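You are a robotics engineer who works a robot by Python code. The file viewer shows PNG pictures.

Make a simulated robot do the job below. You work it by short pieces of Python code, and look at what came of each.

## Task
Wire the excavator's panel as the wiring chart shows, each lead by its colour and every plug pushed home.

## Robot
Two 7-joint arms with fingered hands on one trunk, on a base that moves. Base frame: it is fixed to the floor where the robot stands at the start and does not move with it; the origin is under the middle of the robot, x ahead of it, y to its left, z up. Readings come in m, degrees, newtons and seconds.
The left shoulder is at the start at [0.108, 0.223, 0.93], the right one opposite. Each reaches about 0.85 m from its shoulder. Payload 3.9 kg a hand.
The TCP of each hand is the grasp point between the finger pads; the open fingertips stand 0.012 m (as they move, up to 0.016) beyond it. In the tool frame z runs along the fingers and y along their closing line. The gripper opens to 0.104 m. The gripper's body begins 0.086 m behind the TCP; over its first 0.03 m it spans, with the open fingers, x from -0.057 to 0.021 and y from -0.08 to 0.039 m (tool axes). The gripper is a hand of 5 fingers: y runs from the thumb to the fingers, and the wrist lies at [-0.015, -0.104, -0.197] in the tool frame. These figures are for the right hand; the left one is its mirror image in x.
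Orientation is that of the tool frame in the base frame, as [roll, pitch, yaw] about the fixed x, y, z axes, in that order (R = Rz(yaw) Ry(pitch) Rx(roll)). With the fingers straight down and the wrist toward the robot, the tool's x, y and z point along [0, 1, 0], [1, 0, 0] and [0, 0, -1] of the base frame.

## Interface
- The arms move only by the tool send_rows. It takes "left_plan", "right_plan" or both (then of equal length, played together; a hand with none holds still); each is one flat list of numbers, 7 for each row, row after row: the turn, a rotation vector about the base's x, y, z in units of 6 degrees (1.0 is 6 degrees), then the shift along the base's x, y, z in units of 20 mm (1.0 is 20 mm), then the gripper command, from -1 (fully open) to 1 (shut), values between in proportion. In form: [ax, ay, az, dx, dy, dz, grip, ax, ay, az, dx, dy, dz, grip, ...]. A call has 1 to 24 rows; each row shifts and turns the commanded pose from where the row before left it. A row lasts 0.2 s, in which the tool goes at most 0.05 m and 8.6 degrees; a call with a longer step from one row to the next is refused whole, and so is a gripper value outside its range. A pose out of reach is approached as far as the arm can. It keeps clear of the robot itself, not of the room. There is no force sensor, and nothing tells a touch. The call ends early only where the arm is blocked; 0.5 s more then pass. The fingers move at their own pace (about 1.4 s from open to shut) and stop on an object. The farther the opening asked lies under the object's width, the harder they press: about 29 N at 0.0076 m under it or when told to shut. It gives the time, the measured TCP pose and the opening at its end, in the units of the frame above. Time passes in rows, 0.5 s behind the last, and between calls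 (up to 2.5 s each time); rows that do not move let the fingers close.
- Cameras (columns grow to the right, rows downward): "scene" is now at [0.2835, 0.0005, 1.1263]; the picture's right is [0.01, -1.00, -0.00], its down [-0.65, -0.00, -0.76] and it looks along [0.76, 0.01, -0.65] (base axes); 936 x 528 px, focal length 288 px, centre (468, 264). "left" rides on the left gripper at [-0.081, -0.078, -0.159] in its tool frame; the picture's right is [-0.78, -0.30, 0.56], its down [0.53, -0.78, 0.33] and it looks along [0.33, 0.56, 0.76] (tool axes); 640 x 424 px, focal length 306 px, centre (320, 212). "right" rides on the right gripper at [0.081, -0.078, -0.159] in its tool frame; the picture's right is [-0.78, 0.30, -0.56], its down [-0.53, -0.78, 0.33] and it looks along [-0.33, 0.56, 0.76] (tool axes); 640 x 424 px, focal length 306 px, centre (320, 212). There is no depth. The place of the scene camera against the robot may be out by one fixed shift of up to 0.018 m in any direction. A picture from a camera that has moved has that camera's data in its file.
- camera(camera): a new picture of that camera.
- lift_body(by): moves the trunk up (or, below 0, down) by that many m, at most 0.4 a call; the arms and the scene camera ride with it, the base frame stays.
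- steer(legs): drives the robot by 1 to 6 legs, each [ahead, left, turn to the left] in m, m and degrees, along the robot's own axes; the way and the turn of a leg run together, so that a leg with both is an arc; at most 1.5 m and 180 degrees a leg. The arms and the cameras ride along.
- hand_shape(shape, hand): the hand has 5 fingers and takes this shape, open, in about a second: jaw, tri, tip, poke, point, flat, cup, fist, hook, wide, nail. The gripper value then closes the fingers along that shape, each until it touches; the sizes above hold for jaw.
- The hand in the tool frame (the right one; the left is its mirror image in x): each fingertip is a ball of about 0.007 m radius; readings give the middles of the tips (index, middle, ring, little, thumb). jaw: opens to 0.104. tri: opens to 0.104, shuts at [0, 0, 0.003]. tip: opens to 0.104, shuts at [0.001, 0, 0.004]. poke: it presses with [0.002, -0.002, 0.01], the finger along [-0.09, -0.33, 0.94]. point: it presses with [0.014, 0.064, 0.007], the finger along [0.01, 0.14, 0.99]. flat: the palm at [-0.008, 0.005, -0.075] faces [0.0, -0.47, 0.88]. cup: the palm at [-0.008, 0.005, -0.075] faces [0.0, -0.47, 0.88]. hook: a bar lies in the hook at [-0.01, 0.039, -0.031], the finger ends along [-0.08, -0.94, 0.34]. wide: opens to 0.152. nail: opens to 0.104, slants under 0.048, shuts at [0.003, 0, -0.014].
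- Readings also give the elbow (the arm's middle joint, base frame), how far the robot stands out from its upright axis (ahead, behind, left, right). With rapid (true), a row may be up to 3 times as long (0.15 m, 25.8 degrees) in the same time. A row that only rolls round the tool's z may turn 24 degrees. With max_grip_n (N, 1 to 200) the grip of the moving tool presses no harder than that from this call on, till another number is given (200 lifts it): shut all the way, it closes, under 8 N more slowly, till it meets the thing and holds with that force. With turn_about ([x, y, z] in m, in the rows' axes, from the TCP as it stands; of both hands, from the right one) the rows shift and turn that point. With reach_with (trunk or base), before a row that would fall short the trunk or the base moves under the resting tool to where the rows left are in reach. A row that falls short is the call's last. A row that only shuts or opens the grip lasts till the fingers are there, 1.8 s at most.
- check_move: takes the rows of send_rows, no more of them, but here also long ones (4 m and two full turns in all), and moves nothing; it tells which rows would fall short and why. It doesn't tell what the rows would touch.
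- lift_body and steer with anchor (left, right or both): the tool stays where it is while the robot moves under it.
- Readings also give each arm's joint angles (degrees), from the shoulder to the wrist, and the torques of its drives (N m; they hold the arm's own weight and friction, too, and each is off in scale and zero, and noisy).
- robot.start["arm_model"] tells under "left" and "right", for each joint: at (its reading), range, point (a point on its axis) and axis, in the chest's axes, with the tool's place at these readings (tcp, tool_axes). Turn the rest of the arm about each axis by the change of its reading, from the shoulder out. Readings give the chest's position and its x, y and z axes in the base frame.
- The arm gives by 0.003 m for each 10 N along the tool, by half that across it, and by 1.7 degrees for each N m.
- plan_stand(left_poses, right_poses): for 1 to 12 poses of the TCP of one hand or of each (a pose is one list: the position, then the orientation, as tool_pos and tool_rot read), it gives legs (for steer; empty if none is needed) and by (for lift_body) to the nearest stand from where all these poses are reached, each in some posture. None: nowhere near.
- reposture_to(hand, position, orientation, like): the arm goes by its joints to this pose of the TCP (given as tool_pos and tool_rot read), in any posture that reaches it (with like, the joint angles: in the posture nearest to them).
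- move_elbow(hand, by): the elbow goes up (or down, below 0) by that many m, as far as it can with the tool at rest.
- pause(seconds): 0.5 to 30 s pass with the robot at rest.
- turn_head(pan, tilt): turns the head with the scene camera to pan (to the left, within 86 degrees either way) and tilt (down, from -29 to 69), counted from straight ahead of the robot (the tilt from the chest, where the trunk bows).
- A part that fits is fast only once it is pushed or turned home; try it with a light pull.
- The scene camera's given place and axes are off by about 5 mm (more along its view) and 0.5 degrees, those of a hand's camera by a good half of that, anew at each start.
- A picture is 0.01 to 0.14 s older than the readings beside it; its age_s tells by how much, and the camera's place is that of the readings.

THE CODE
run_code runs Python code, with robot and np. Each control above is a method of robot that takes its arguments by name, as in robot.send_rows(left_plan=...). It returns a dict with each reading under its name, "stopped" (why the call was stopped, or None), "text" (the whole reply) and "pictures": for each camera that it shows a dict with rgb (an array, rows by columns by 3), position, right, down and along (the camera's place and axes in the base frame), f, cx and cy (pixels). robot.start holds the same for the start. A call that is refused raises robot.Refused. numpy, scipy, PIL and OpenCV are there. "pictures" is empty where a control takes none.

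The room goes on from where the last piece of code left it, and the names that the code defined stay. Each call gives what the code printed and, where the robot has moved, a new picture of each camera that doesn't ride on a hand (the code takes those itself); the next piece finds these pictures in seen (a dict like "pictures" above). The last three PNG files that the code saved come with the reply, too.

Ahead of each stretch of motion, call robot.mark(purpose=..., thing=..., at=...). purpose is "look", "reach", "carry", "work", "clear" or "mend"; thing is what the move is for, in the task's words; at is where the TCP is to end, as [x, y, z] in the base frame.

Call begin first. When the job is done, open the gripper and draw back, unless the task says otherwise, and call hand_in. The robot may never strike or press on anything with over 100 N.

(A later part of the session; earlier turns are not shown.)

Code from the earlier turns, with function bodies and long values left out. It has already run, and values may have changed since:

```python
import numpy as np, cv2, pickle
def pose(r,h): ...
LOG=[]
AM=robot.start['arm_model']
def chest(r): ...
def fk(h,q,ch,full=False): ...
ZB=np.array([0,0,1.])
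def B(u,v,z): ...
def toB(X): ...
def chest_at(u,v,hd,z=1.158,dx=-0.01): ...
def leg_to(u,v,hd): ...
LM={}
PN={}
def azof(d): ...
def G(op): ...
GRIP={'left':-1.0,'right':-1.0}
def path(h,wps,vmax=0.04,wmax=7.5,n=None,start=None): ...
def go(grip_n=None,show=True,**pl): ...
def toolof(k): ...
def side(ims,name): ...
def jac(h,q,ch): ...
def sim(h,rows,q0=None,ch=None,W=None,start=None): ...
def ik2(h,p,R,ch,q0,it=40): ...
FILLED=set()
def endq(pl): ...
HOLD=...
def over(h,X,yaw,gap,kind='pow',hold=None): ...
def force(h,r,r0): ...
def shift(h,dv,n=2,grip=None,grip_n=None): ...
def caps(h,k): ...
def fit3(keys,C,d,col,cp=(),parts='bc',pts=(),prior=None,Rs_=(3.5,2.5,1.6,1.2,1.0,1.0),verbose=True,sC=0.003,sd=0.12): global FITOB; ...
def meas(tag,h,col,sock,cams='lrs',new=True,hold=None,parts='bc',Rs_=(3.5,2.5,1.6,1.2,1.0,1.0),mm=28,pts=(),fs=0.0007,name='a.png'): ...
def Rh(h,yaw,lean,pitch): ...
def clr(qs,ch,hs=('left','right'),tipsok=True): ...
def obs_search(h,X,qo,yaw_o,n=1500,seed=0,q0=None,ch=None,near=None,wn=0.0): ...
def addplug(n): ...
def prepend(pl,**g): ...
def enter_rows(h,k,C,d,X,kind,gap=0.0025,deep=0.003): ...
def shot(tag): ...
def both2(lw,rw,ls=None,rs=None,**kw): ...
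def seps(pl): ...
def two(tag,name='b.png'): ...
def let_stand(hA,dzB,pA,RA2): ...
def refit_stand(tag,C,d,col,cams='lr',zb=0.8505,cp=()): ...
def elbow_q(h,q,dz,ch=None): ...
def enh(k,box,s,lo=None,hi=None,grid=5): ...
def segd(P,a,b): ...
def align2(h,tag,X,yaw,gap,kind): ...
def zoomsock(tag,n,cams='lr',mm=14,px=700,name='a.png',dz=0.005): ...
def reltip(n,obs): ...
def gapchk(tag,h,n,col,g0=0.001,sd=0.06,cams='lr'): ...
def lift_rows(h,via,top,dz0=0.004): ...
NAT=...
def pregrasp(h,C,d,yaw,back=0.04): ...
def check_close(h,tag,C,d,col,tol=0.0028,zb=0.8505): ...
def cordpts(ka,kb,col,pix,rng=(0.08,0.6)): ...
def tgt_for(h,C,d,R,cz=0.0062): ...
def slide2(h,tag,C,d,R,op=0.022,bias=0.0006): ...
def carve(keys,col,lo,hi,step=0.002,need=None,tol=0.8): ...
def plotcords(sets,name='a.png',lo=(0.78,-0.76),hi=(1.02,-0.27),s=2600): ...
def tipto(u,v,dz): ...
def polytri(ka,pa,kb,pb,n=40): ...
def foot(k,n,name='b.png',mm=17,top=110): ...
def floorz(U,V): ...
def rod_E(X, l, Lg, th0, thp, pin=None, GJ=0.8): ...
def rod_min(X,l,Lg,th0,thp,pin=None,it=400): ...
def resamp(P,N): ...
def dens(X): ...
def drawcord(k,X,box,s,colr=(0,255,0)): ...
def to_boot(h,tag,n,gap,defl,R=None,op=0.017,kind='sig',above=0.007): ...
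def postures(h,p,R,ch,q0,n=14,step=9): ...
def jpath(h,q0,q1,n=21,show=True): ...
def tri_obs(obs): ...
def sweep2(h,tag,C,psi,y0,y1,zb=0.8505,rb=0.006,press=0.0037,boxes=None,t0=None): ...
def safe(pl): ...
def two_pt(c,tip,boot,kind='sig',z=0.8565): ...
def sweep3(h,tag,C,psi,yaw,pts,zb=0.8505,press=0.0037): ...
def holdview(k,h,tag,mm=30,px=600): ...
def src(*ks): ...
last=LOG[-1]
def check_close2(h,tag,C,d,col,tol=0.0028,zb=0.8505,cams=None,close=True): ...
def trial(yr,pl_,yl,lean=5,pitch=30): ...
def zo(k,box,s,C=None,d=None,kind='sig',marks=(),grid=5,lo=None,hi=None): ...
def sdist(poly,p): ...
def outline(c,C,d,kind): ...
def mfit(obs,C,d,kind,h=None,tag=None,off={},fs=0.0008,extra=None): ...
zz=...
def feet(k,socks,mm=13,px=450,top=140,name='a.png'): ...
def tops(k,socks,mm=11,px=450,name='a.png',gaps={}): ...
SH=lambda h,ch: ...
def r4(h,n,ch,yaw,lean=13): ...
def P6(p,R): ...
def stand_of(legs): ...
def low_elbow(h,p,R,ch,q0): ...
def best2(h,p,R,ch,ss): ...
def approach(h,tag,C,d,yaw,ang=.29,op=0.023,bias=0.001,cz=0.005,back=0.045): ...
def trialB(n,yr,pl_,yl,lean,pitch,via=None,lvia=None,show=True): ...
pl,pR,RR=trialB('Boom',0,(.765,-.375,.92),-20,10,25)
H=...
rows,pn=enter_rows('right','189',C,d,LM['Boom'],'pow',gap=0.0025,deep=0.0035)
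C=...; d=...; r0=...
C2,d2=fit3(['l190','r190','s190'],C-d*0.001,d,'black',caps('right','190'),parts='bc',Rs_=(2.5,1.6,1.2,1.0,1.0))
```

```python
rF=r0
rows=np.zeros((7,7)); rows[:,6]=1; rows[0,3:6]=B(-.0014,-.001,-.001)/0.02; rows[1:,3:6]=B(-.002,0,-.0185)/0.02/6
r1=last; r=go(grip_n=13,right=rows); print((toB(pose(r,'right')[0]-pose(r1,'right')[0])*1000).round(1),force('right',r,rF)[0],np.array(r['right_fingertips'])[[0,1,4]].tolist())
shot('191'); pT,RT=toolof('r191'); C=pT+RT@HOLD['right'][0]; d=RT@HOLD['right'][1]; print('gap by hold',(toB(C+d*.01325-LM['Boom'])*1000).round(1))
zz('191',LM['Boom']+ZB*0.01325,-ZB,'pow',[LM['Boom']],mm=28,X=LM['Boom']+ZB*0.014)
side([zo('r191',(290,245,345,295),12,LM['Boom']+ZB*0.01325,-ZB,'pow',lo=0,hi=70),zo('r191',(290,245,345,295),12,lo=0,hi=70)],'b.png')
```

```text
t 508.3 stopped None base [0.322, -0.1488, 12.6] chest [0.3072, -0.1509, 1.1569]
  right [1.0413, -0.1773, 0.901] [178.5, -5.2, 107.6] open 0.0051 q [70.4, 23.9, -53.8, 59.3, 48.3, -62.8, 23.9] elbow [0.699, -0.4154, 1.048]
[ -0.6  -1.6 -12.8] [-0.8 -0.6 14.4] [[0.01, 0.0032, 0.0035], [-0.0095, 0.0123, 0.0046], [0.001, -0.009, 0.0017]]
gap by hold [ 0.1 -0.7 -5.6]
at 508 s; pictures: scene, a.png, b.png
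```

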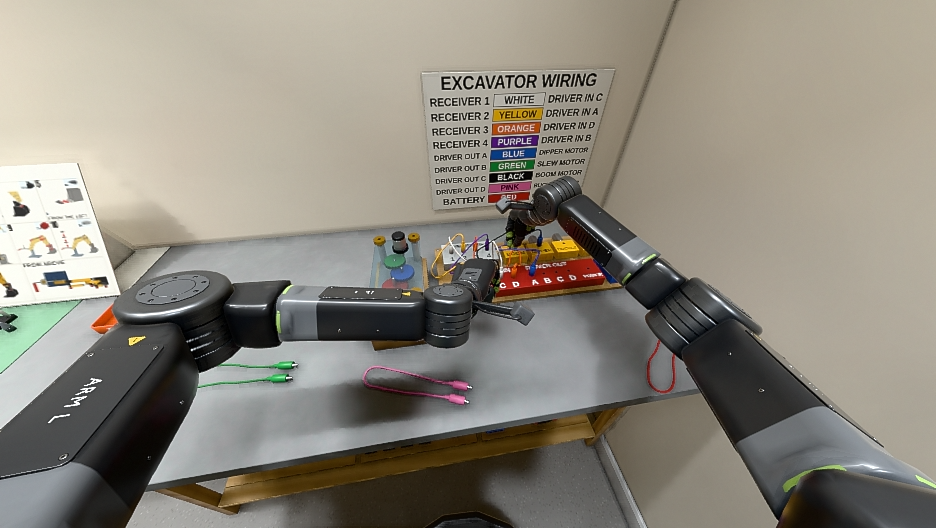

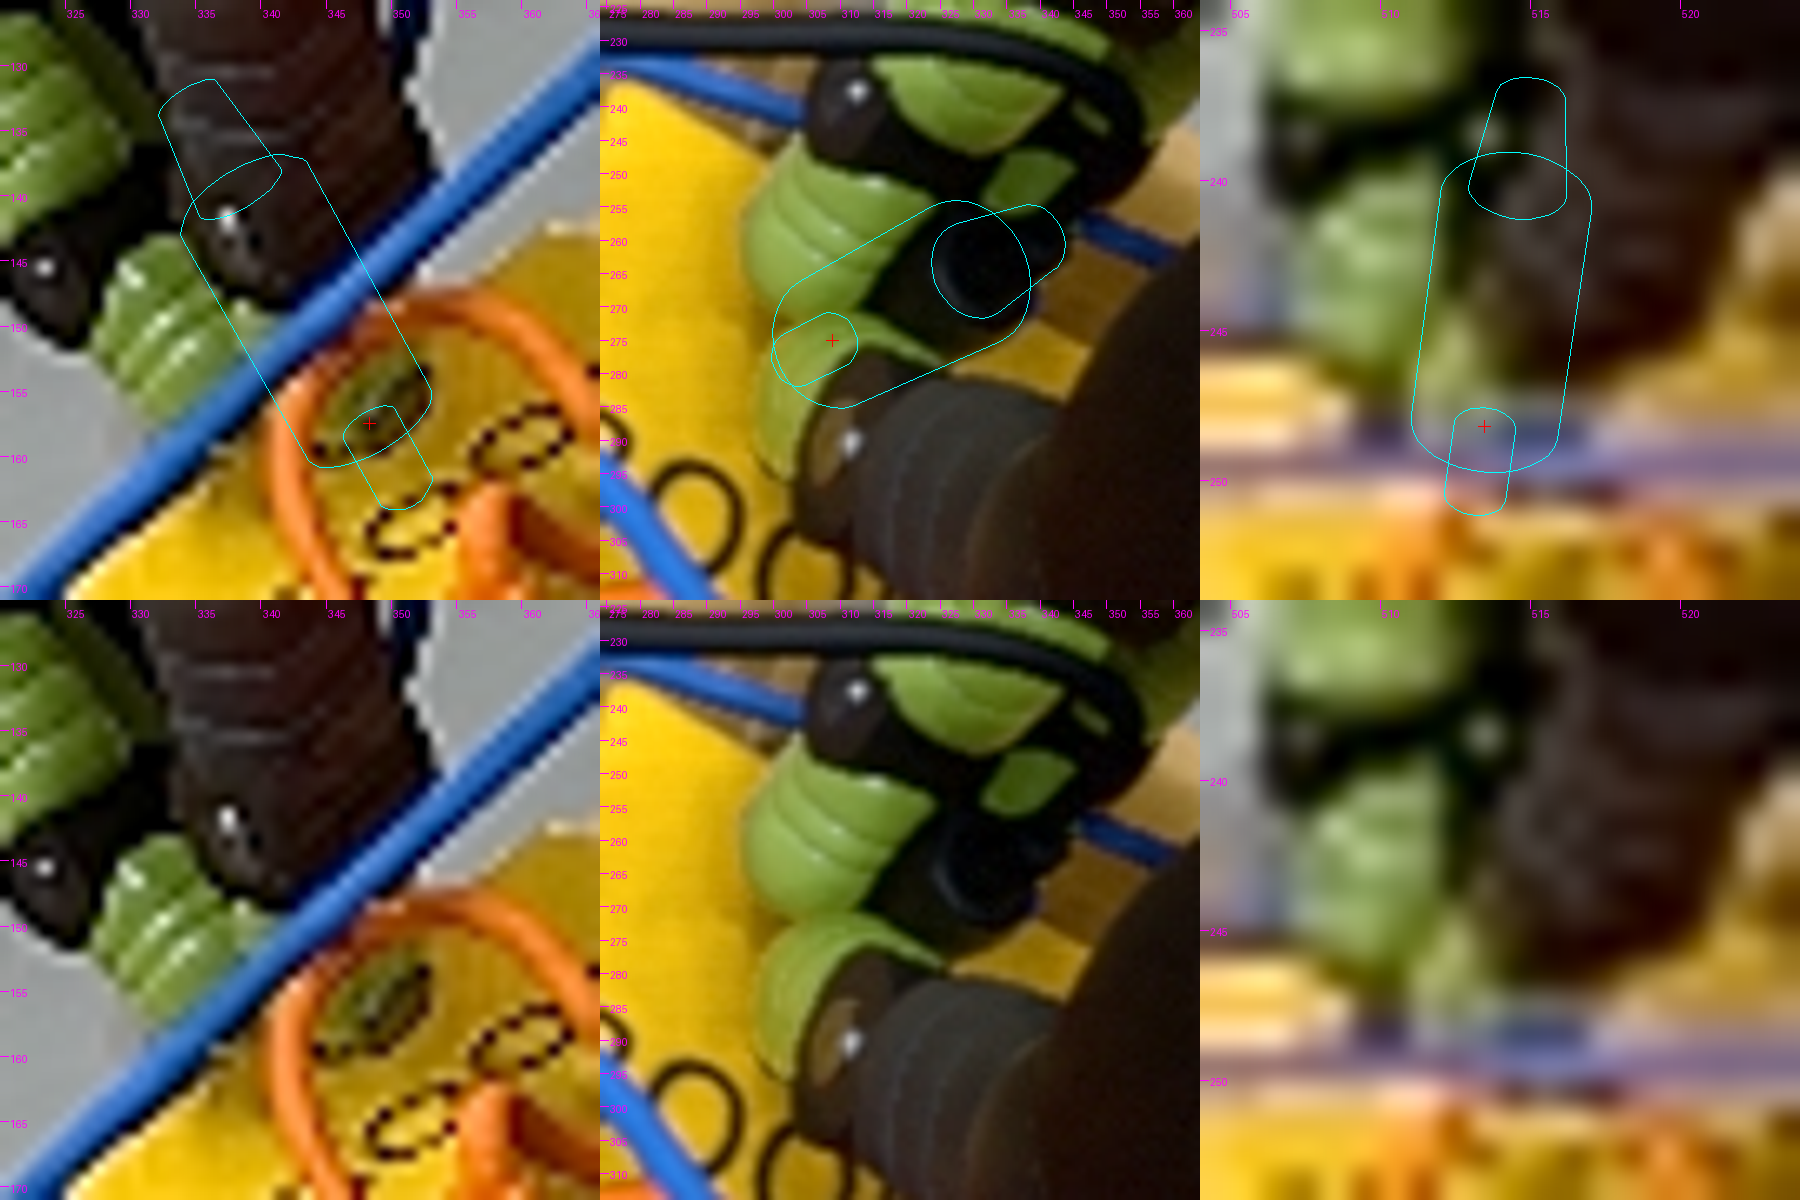

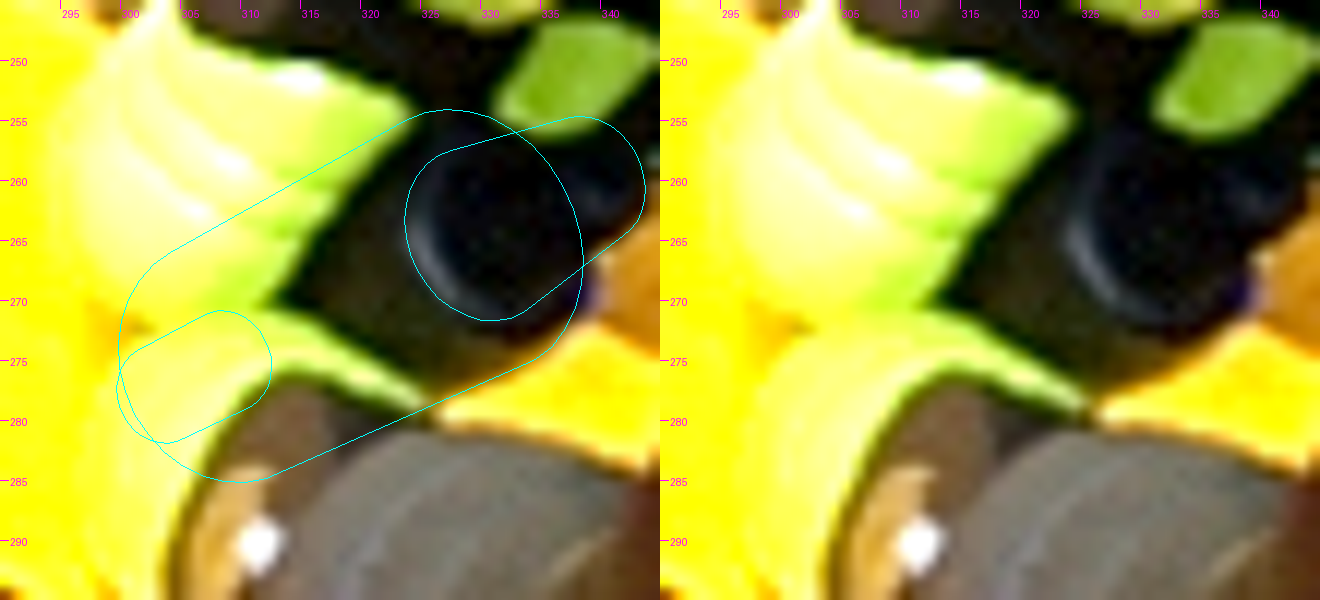

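```python
r=shift('right',B(.002,0,.0083+.0045),4); print('vs free',force('right',r,rF)[0])
shot('192')
zz('192',LM['Boom']+ZB*0.01325,-ZB,'pow',[LM['Boom']],mm=28,X=LM['Boom']+ZB*0.014,cams='lr')
side([zo('r192',(290,245,345,295),12,LM['Boom']+ZB*0.01325,-ZB,'pow',lo=0,hi=70),zo('r192',(290,245,345,295),12,lo=0,hi=70)],'b.png')
```

```text
t 509.5 stopped None base [0.322, -0.1488, 12.6] chest [0.31, -0.1501, 1.1589]
 moved mm [ 0.5 -0.4  1.5] asked [ 2.   0.  12.8] F (array([  0.6,   1.3, -15.8]), array([ 9.93,  1.05,  5.24,  3.6 , -0.41,  1.98,  0.23])) open 0.0046 [[0.0092, 0.0045, 0.0037], [-0.0094, 0.012, 0.005], [0.001, -0.009, 0.0017]]
vs free [ 0.1  0.8 -1.4]
at 509 s; pictures: scene, a.png, b.png
```

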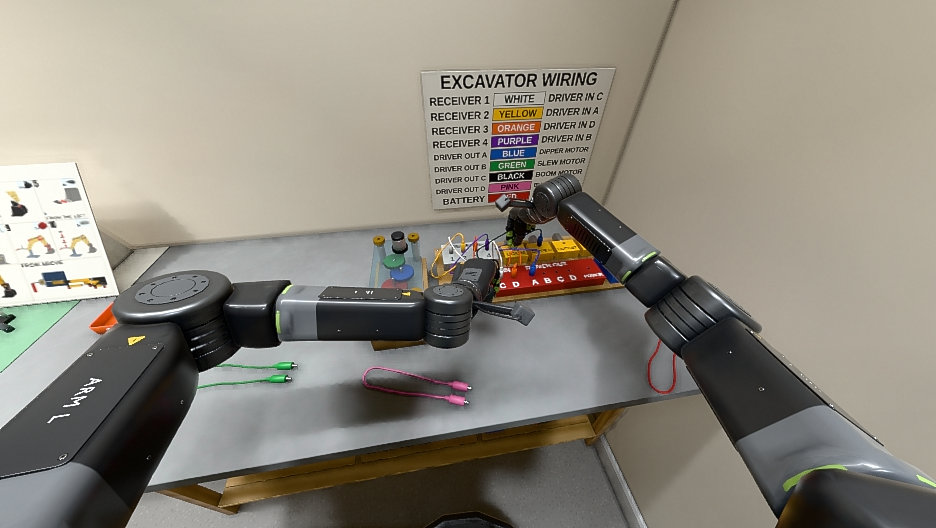

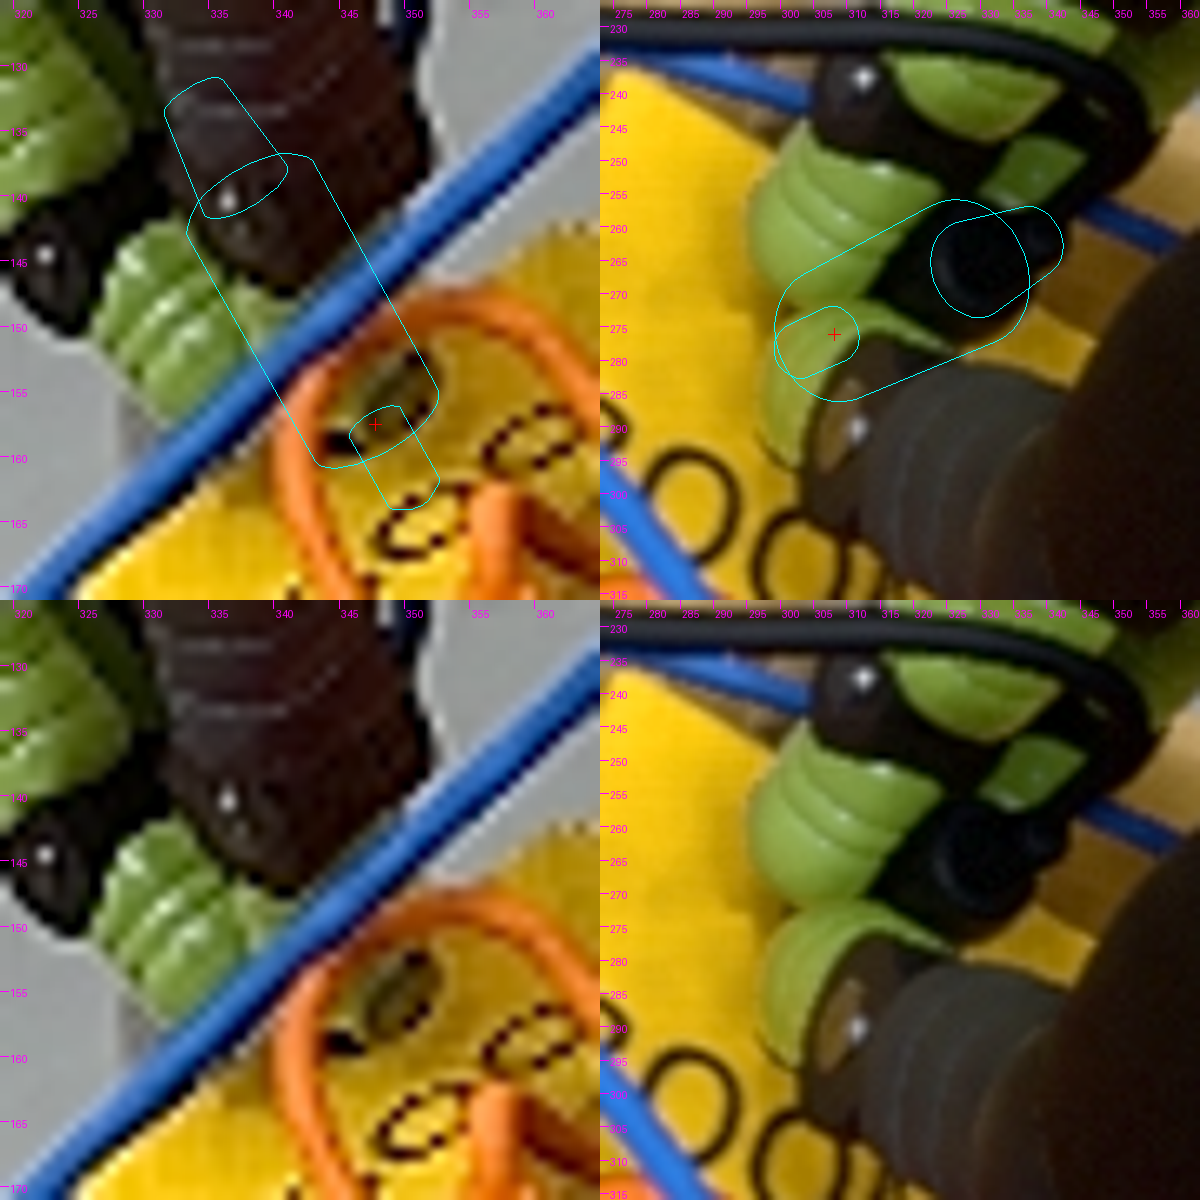

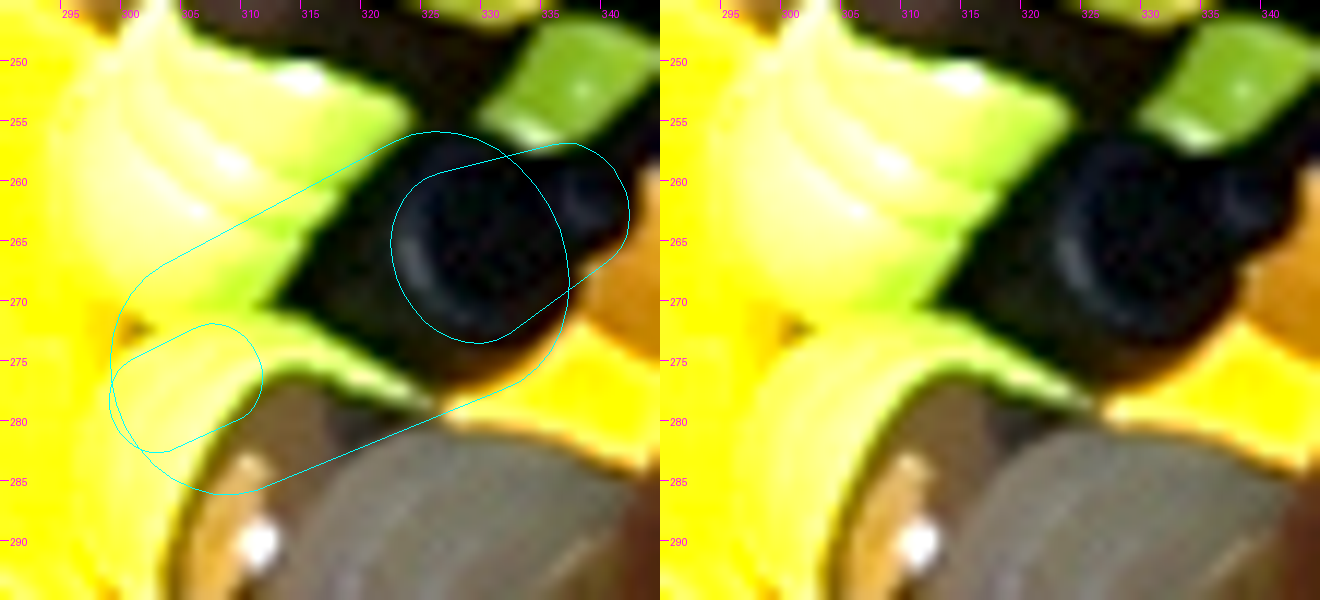

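```python
rows,tg=to_boot('right','192','Boom',0.0005,-0.002,kind='pow',op=0.02,above=0.007)
robot.mark(purpose='clear',thing='black lead: plug in BOOM MOTOR',at=[float(x) for x in tg])
r=go(right=rows); shot('193'); print((toB(toolof('r193')[0]-tg)*1000).round(1),PN.get('r193'),PN['l193'])
feet('l193',['Boom','Dipper','OA','ID'],top=200); tops('r193',['Boom'],name='b.png'); zz('193',LM['Boom']+ZB*0.01325,-ZB,'pow',[LM['Boom']],mm=28,X=LM['Boom']+ZB*0.014,cams='lr',name='c.png')
```

```text
shift [ 1.6 -1.5 21.5]
t 510.7 stopped None base [0.322, -0.1488, 12.6] chest [0.3098, -0.1503, 1.159]
  right [1.0419, -0.1785, 0.9235] [179.5, -5.0, 107.5] open 0.0219 q [72.7, 23.6, -53.0, 59.0, 49.3, -66.2, 23.3] elbow [0.7048, -0.4116, 1.0634]
[ 1.   0.7 -0.8] None [-0.0004  0.0003  0.0006 -0.0019 -0.0002  0.0004]
at 511 s; pictures: scene, a.png, b.png, c.png
```

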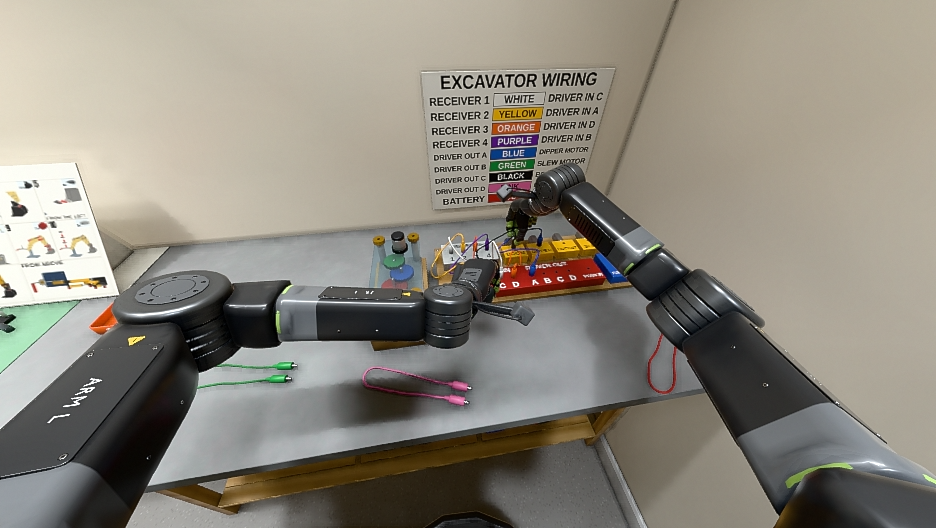

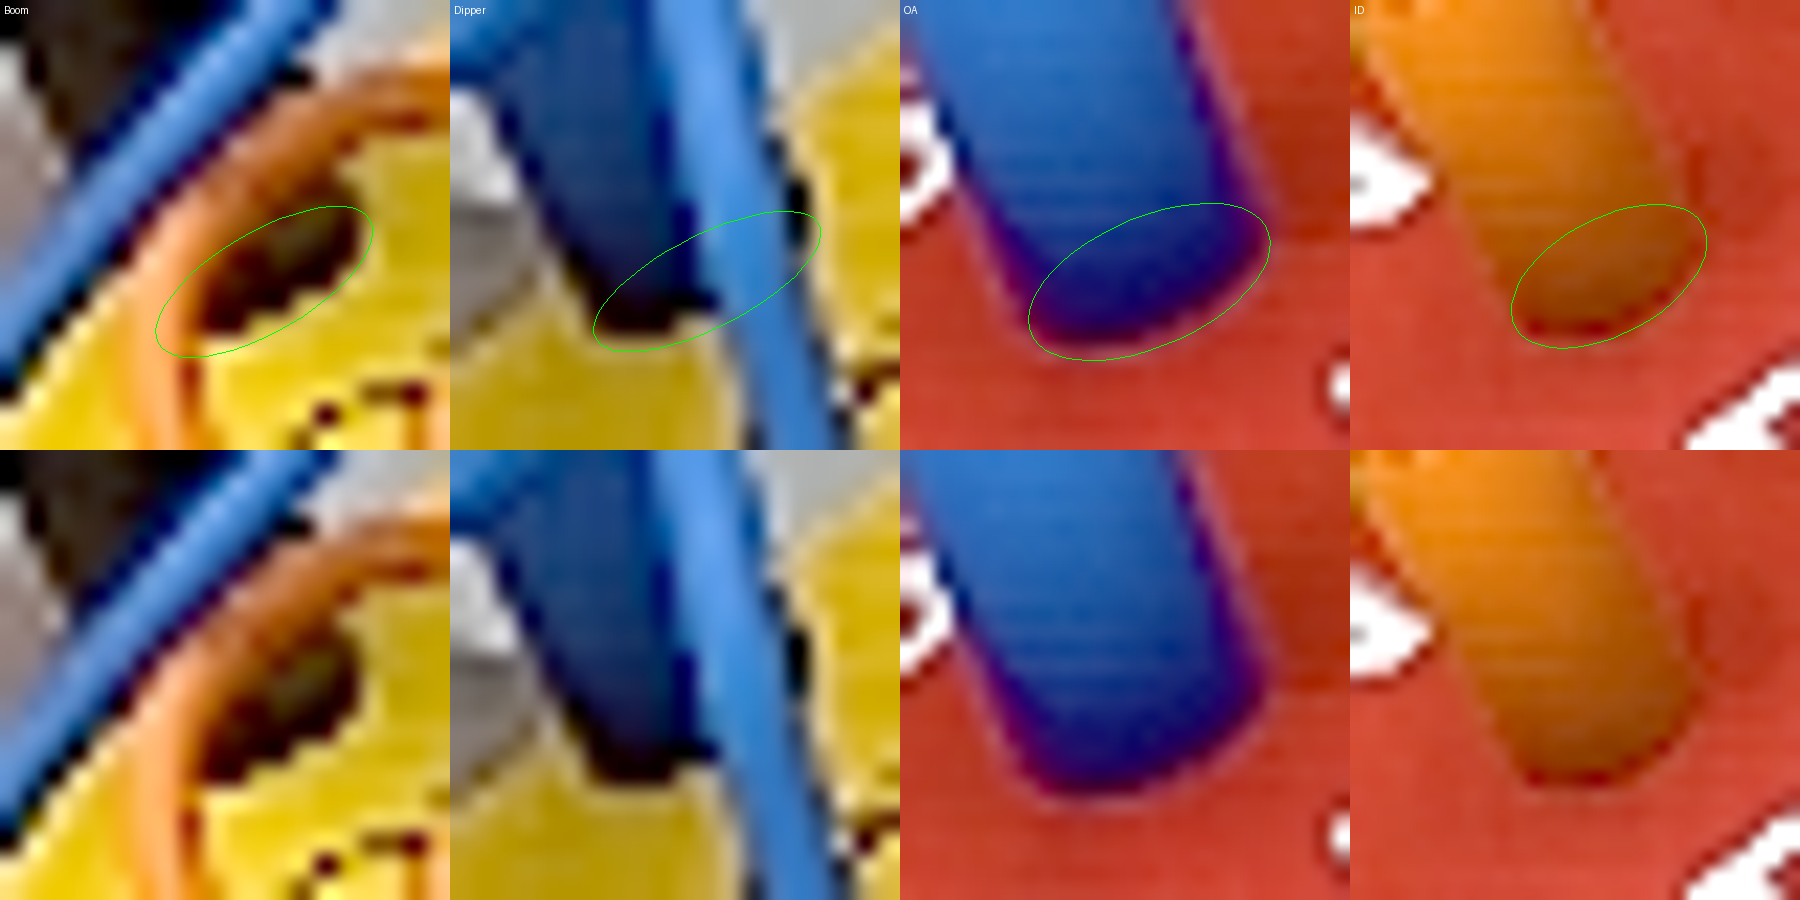

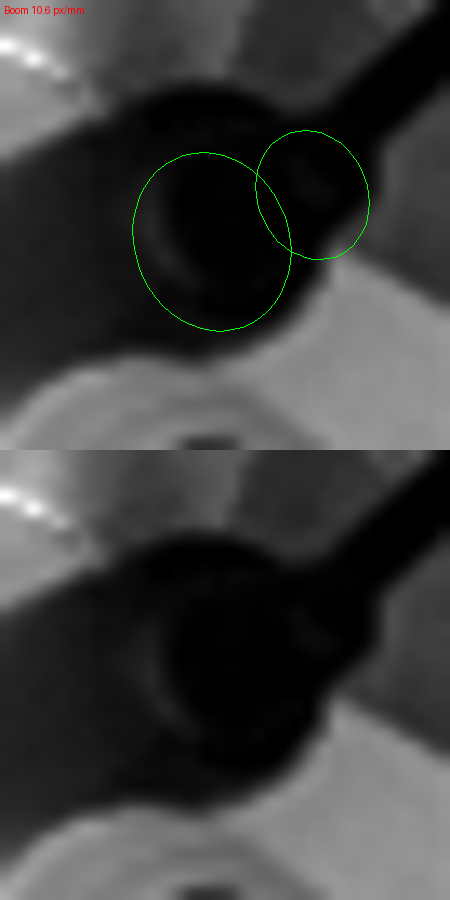

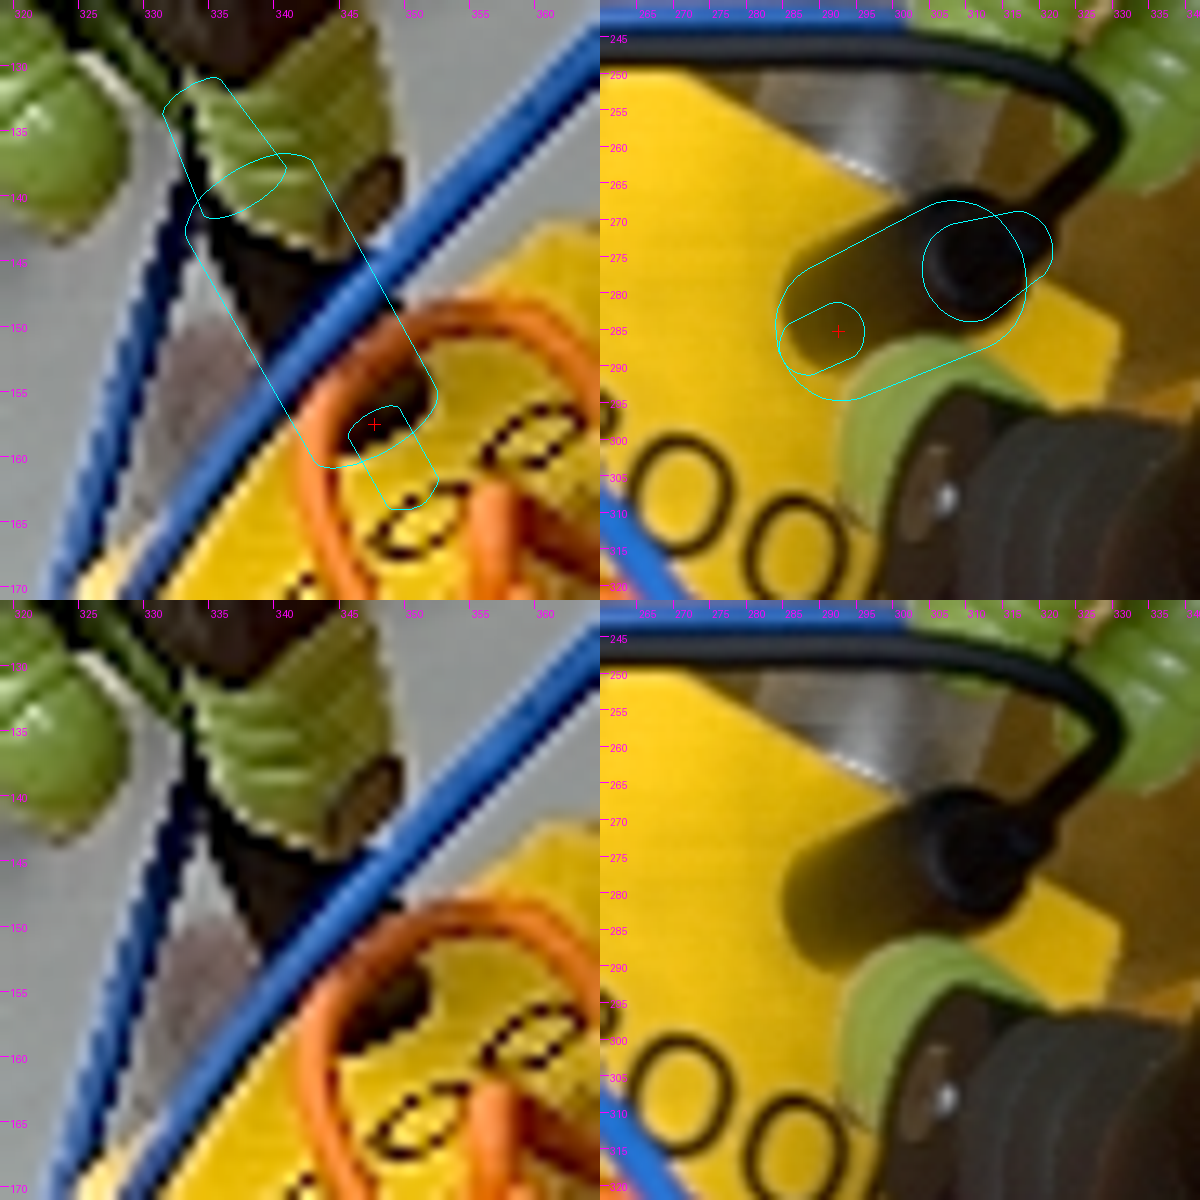

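```python
robot.mark(purpose='work',thing='black lead: press the BOOM MOTOR plug home',at=[float(x) for x in tg-ZB*0.004])
r=go(grip_n=8,right=np.array([np.r_[0,0,0,B(0.0002,-0.0004,0.0005)/0.02,G(0.02)],[0,0,0,0,0,0,1.0]])); print(np.array(r['right_fingertips'])[[0,1,4]].tolist()); rF=last
r=shift('right',B(-.002,0,-.0165),5)
shot('194'); feet('l194',['Boom','Dipper','OA','ID'],top=200); print(toB(pose(last,'right')[0]))
```

```text
t 512.4 stopped None base [0.322, -0.1488, 12.6] chest [0.3098, -0.1503, 1.159]
  right [1.0422, -0.179, 0.924] [179.5, -5.0, 107.5] open 0.0006 q [72.8, 23.7, -53.0, 59.0, 49.3, -66.2, 23.2] elbow [0.7048, -0.4116, 1.0634]
[[0.0091, 0.0026, 0.0037], [-0.0076, 0.0085, 0.0038], [0.0001, -0.0089, 0.0031]]
t 513.8 stopped None base [0.322, -0.1488, 12.6] chest [0.3073, -0.1521, 1.1588]
 moved mm [ 2.3  0.7 -3.2] asked [ -2.   -0.  -16.5] F (array([ 1.1, -1.3, 19.9]), array([-13.57,  -0.71,  -6.31,  -3.93,   0.63,  -2.42,  -0.17])) open 0.0001 [[0.009, 0.0009, 0.0033], [-0.0094, 0.008, 0.003], [-0.0002, -0.0078, 0.003]]
[ 0.9433 -0.4817  0.9208]
at 514 s; pictures: scene, a.png
```

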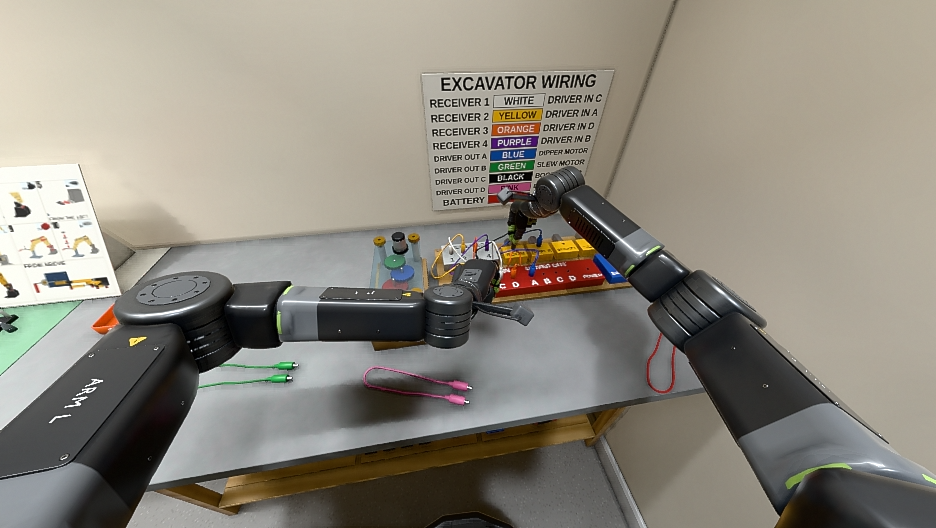

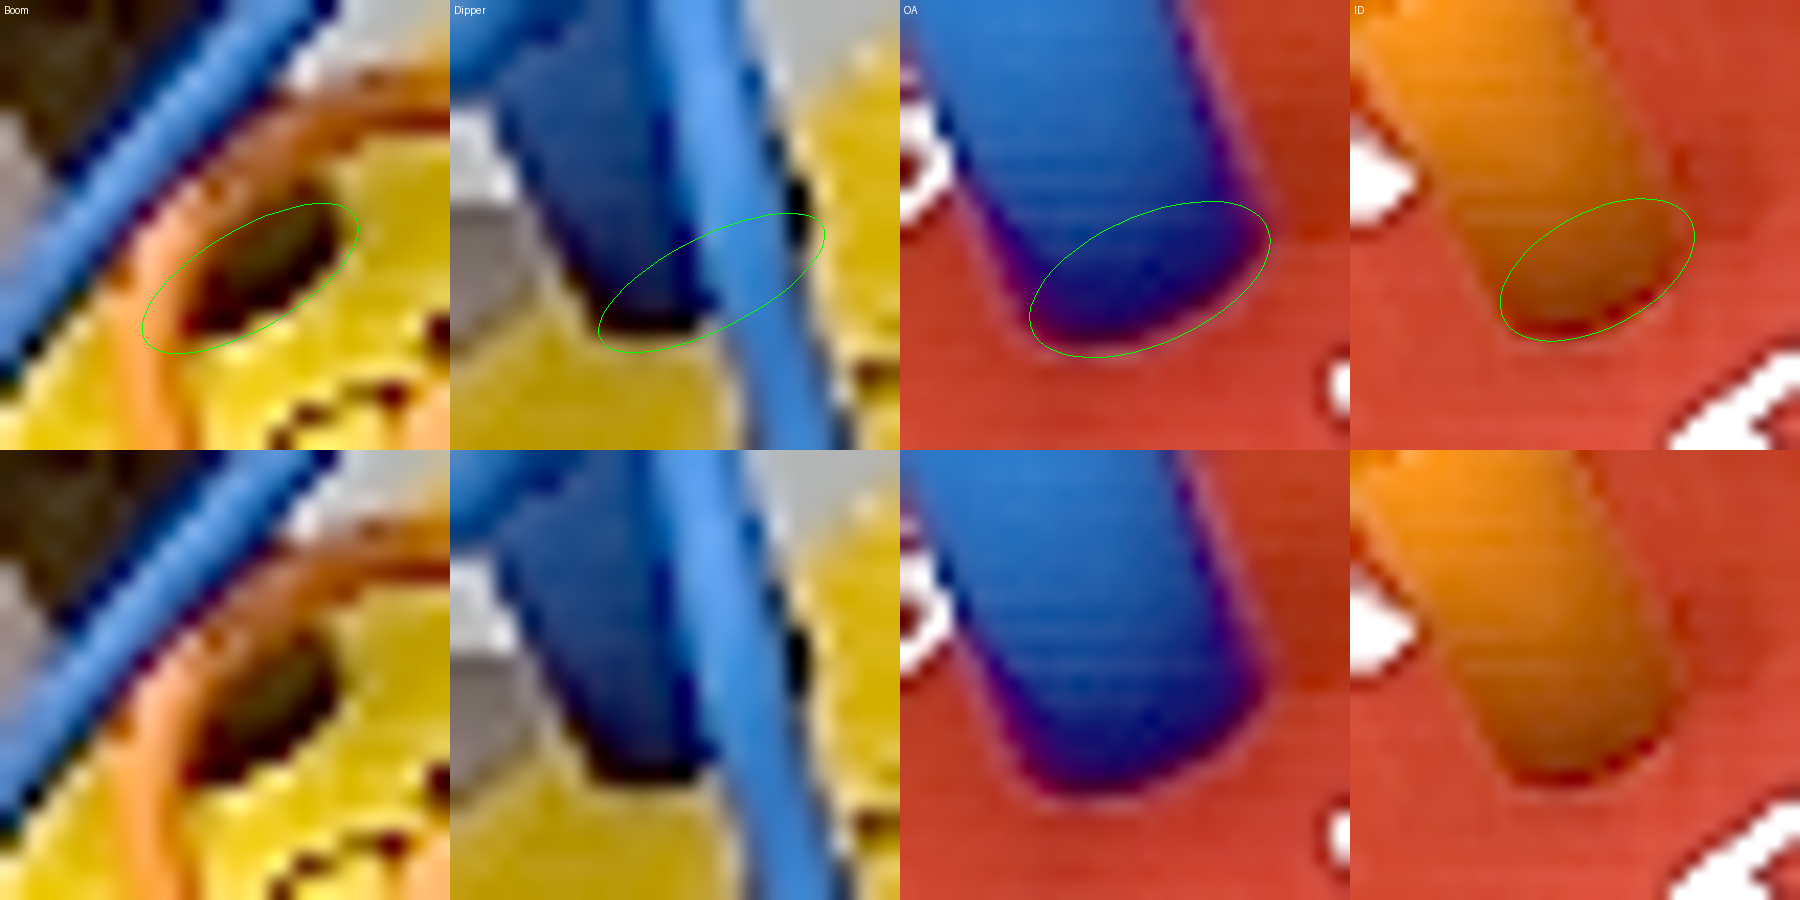

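```python
addplug('Boom'); ST=(.335,-.26,-15); chN=chest_at(*ST)
pL,RL=over('left',LM['OC'],-20,0.009,'pow'); qL,e,P=ik2('left',pL,RL,chN,[90,5,-105,80,50,-50,90],80); print(qL.round(),e,toB(P[3]).round(2),toB(P[5]).round(2))
print(clr({'left':qL,'right':np.array(last['right_joint angles'])},chN,('left',)))
OBS={}
for sd in (0,1):
    OBS[sd]=obs_search('right',LM['OC']+ZB*0.006,qL,-20,n=1200,seed=sd,q0=[40,45,-25,90,70,-50,0],ch=chN)
```

```text
[  94.    0. -102.   78.   49.  -56.   95.] 4.812522399405863e-05 [ 0.73 -0.15  1.16] [ 0.74 -0.45  1.1 ]
{'arms': np.float64(0.02377826250173501), 'lgear': np.float64(0.10356918022886889), 'lgearmotor': np.float64(0.13690888378248017), 'lwallR': np.float64(0.2594188109038288), 'lwallB': np.float64(0.24554774440461483), 'lbench': np.float64(0.051610710635719106), 'lpanel': np.float64(0.017110710635719135), 'lpDipper': np.float64(0.05083428917487159), 'lpOA': np.float64(0.01594183568325399), 'lpR3': np.float64(0.13329415634510514), 'lpID': np.float64(0.04546374466914043), 'lpR2': np.float64(0.16051498768648947), 'lpIA': np.float64(0.1324340302665884), 'lpR4': np.float64(0.10819344313323781), 'lpIB': np.float64(0.10380985546556676), 'lpR1': np.float64(0.18896237540275657), 'lpIC': np.float64(0.07369991004754492), 'lpBoom': np.float64(0.06384586373882256)}
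x [  0.752  -0.725   0.898 -13.485   0.232  36.582] px 44 76 L 0.235 el 22.0 az 14 q [  2.  49.  -6. 117.  12. -37.  39.] occ 0.039 {'rwallR': np.float64(0.051), 'rbench': np.float64(0.027), 'rpanel': np.float64(0.025)} J 13.6
x [ 0.925 -0.639  0.931 30.324 -7.629 58.989] px 45 234 L 0.135 el 21.0 az 37 q [ 36.  30. -19.  70. 127. -34. -92.] occ 0.045 {'arms': np.float64(0.052), 'rwallR': np.float64(0.04), 'rbench': np.float64(0.031), 'rpanel': np.float64(0.025)} J 8.2
at 514 s; pictures: none, as the robot has not moved
```

```python
p0,R0=pose(last,'right'); g0=GRIP['right']; GRIP['right']=G(0.024); up=0.0133
rw=[(p0+B(-.003,0,.035),R0,None,0.012),(B(.90,-.52,1.01),Rh('right',0,6,12),None,0.025),(B(.80,-.575,.99),Rh('right',0,3,25),None,0.03),(B(.755,-.59,.935),Rh('right',0,2,32),G(0.026),0.025)]
lw=[(B(.73,-.39,.922),Rh('left',-12,10,22),1)]
pl=prepend(both2(lw,rw)); pl['right'][0,3:6]=B(.002,0,up)/0.02; GRIP['right']=g0
chk_={h:v.copy() for h,v in pl.items()}; chk_['right'][0,3:6]=0; ok=safe(chk_); qs=endq(chk_)
for h in qs:
    J,p,R,P=jac(h,qs[h],chN); print(h,qs[h].round(),'after the drive: tcp',toB(p).round(3),'yaw',round(azof(R[:,1])),'elbow',toB(P[3]).round(3),'wrist',toB(P[5]).round(3))
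print({k:round(float(v),3) for k,v in clr(qs,chN).items() if v<0.07}); print(leg_to(*ST))
```

```text
left 14 q [ 81.  10. -96. 107.  16. -81. 101.] elbow end [ 0.62 -0.01  1.09] minV -0.01 minZ 1.089 wrist [ 0.57 -0.31  1.06] err 0.0 margin 33.0
right 14 q [ 28.  72. -38. 121.  13. -39.  65.] elbow end [ 0.3  -0.77  1.06] minV -0.773 minZ 1.055 wrist [ 0.56 -0.61  1.05] err 0.0 margin 23.0
[(-0.018, 'r:pBoom', 0, 'tips'), (0.004, 'r:wallR', 13, 'elbow'), (0.029, 'r:pDipper', 0, 'little'), (0.037, 'l:pIB', 0, 'fing'), (0.04, 'l:gear', 0, 'cuff')]
elbow near wall
every row is in reach
left fingertips at the last pose, as now bent (base frame): [[0.823, -0.165, 0.924], [0.818, -0.147, 0.92], [0.783, -0.122, 0.976], [0.779, -0.11, 0.978], [0.803, -0.156, 0.916]]
right fingertips at the last pose, as now bent (base frame): [[0.893, -0.331, 0.919], [0.904, -0.34
left [ 81.  10. -96. 107.  16. -81. 101.] after the drive: tcp [ 0.769 -0.493  0.921] yaw -22 elbow [ 0.736 -0.1    1.087] wrist [ 0.632 -0.384  1.059]
right [ 28.  72. -38. 121.  13. -39.  65.] after the drive: tcp [ 0.759 -0.694  0.935] yaw -10 elbow [ 0.285 -0.795  1.058] wrist [ 0.566 -0.681  1.047]
{'arms': 0.046, 'lgear': 0.038, 'lbench': 0.049, 'lpanel': 0.023, 'lpOA': 0.027, 'lpID': 0.036, 'lpIB': 0.061, 'lpIC': 0.042, 'rwallR': -0.018, 'rbench': 0.063, 'rpanel': 0.04}
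[0.07498922766638412, -0.008987610526694067, -10.200000000000001]
at 514 s; pictures: scene
```

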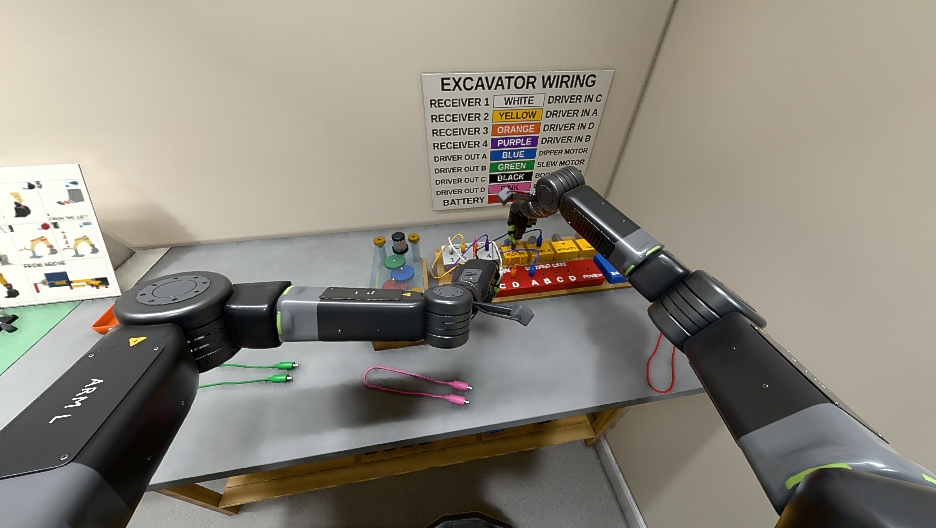

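```python
def simpath(h,q,ch,wps,vmax=0.025):
    p,R=fk(h,q,ch); rows=path(h,wps,start=(p,R),vmax=vmax); o=sim(h,rows,q0=q,ch=ch); lo,hi=np.array(AM[h]['range']).T
    return o[-1][0],dict(minV=round(min(x[1][1] for x in o),3),minZ=round(min(x[1][2] for x in o),2),wV=round(min(x[2][1] for x in o),2),mg=int(min(np.minimum(x[0]-lo,hi-x[0]).min() for x in o)),err=round(max(x[3] for x in o),3),q6max=int(max(x[0][5] for x in o)),q=o[-1][0].round().astype(int).tolist())
pBk,RBk=over('right',LM['Bucket'],-10,0.008,'pow',hold=NAT['right']); pSl,RSl=over('right',LM['Slew'],-15,0.008,'pow',hold=NAT['right'])
for dz in (-0.03,-0.05,-0.07):
    q=np.array(last['right_joint angles']); ch0=chest(last)
    q,i=simpath('right',q,ch0,[(p0+B(-.003,0,.035),R0),(B(.90,-.51,1.01),Rh('right',0,6,12))]); q=elbow_q('right',q,dz)
    q,i=simpath('right',q,ch0,[(B(.80,-.575,.99),Rh('right',0,3,25)),(B(.755,-.59,.935),Rh('right',0,2,32))]); print(dz,'ret',i,'after',toB(jac('right',q,chN)[3][3]).round(3))
    for nm,w in [('obs',[(B(.755,-.70,.91),Rh('right',-10,2,33))]),('wait',[(B(.728,-.465,.915),Rh('right',3,16,2))]),('grasp',[(B(.72,-.36,.878),Rh('right',-3,32,0))]),
       ('top',[(B(.725,-.425,.90),Rh('right',-3,26,3)),(B(.725,-.49,.99),Rh('right',-8,20,12)),(B(.71,-.48,1.145),Rh('right',-10,12,20))]),('bucket',[(B(.82,-.58,1.08),Rh('right',-10,13,15)),(pBk+B(-.03,0,.05),RBk),(pBk,RBk)]),('slew',[(pSl,RSl)])]:
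        q,i=simpath('right',q,chN,w); print('   ',nm,i)
```

```text
elbow [ 0.509 -0.647  1.038] q [ 65.  32. -37.  83.  42. -73.  26.] minV -0.668
-0.03 ret {'minV': np.float64(-0.748), 'minZ': np.float64(1.0), 'wV': np.float64(-0.61), 'mg': 23, 'err': np.float64(0.0), 'q6max': -42, 'q': [15, 60, -17, 120, 22, -43, 45]} after [ 0.282 -0.767  0.995]
    obs {'minV': np.float64(-0.764), 'minZ': np.float64(0.99), 'wV': np.float64(-0.69), 'mg': 24, 'err': np.float64(0.0), 'q6max': -37, 'q': [9, 59, -15, 119, 17, -38, 46]}
    wait {'minV': np.float64(-0.765), 'minZ': np.float64(0.96), 'wV': np.float64(-0.68), 'mg': 17, 'err': np.float64(0.0), 'q6max': -39, 'q': [40, 39, -38, 125, 47, -80, 44]}
    grasp {'minV': np.float64(-0.711), 'minZ': np.float64(0.9), 'wV': np.float64(-0.53), 'mg': 18, 'err': np.float64(0.0), 'q6max': -73, 'q': [30, 27, -43, 125, 34, -74, 58]}
    top {'minV': np.float64(-0.733), 'minZ': np.float64(0.9), 'wV': np.float64(-0.55), 'mg': 5, 'err': np.float64(0.0), 'q6max': -73, 'q': [72, 33, -31, 136, 50, -110, 63]}
    bucket {'minV': np.float64(-0.737), 'minZ': np.float64(1.02), 'wV': np.float64(-0.67), 'mg': 7, 'err': np.float64(0.0), 'q6max': -67, 'q': [62, 26, -37, 68, 47, -67, 20]}
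    slew {'minV': np.float64(-0.694), 'minZ': np.float64(1.02), 'wV': np.float64(-0.73), 'mg': 47, 'err': np.float64(0.0), 'q6max': -65, 'q': [64, 29, -35, 60, 49, -65, 15]}
elbow [ 0.514 -0.626  1.017] q [ 61.  27. -29.  83.  37. -77.  21.] minV -0.668
-0.05 ret {'minV': np.float64(-0.712), 'minZ': np.float64(0.94), 'wV': np.float64(-0.61), 'mg': 23, 'err': np.float64(0.0), 'q6max': -48, 'q': [11, 48, -6, 120, 27, -48, 29]} after [ 0.288 -0.729  0.941]
    obs {'minV': np.float64(-0.726), 'minZ': np.float64(0.93), 'wV': np.float64(-0.69), 'mg': 24, 'err': np.float64(0.0), 'q6max': -42, 'q': [6, 48, -4, 119, 25, -42, 28]}
    wait {'minV': np.float64(-0.727), 'minZ': np.float64(0.92), 'wV': np.float64(-0.68), 'mg': 17, 'err': np.float64(0.0), 'q6max': -45, 'q': [34, 32, -29, 125, 43, -87, 37]}
    grasp {'minV': np.float64(-0.675), 'minZ': np.float64(0.87), 'wV': np.float64(-0.53), 'mg': 18, 'err': np.float64(0.0), 'q6max': -79, 'q': [24, 20, -34, 125, 32, -79, 50]}
    top {'minV': np.float64(-0.696), 'minZ': np.float64(0.87), 'wV': np.float64(-0.55), 'mg': 0, 'err': np.float64(0.0), 'q6max': -79, 'q': [68, 28, -26, 136, 46, -115, 58]}
    bucket {'minV': np.float64(-0.718), 'minZ': np.float64(1.01), 'wV': np.float64(-0.67), 'mg': 3, 'err': np.float64(0.0), 'q6max': -69, 'q': [60, 23, -31, 68, 43, -70, 17]}
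    slew {'minV': np.float64(-0.684), 'minZ': np.float64(1.01), 'wV': np.float64(-0.73), 'mg': 45, 'err': np.float64(0.0), 'q6max': -67, 'q': [62, 27, -29, 60, 45, -67, 13]}
elbow [ 0.519 -0.597  0.998] q [ 58.  21. -19.  83.  31. -81.  15.] minV -0.668
-0.07 ret {'minV': np.float64(-0.664), 'minZ': np.float64(0.89), 'wV': np.float64(-0.61), 'mg': 23, 'err': np.float64(0.0), 'q6max': -54, 'q': [10, 35, 3, 120, 30, -55, 13]} after [ 0.306 -0.68   0.894]
    obs {'minV': np.float64(-0.676), 'minZ': np.float64(0.89), 'wV': np.float64(-0.69), 'mg': 24, 'err': np.float64(0.0), 'q6max': -48, 'q': [5, 35, 4, 119, 30, -49, 11]}
    wait {'minV': np.float64(-0.674), 'minZ': np.float64(0.89), 'wV': np.float64(-0.68), 'mg': 17, 'err': np.float64(0.0), 'q6max': -51, 'q': [29, 22, -20, 125, 38, -94, 29]}
    grasp {'minV': np.float64(-0.626), 'minZ': np.float64(0.85), 'wV': np.float64(-0.53), 'mg': 18, 'err': np.float64(0.0), 'q6max': -84, 'q': [18, 11, -26, 125, 28, -85, 40]}
    top {'minV': np.float64(-0.694), 'minZ': np.float64(0.85), 'wV': np.float64(-0.55), 'mg': 0, 'err': np.float64(0.0), 'q6max': -85, 'q': [68, 28, -26, 136, 46, -115, 58]}
    bucket {'minV': np.float64(-0.717), 'minZ': np.float64(1.01), 'wV': np.float64(-0.67), 'mg': 2, 'err': np.float64(0.0), 'q6max': -70, 'q': [60, 23, -31, 68, 43, -70, 17]}
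    slew {'minV': np.float64(-0.684), 'minZ': np.float64(1.01), 'wV': np.float64(-0.73), 'mg': 45, 'err': np.float64(0.0), 'q6max': -67, 'q': [62, 26, -29, 60, 45, -68, 13]}
at 514 s; pictures: none, as the robot has not moved
```

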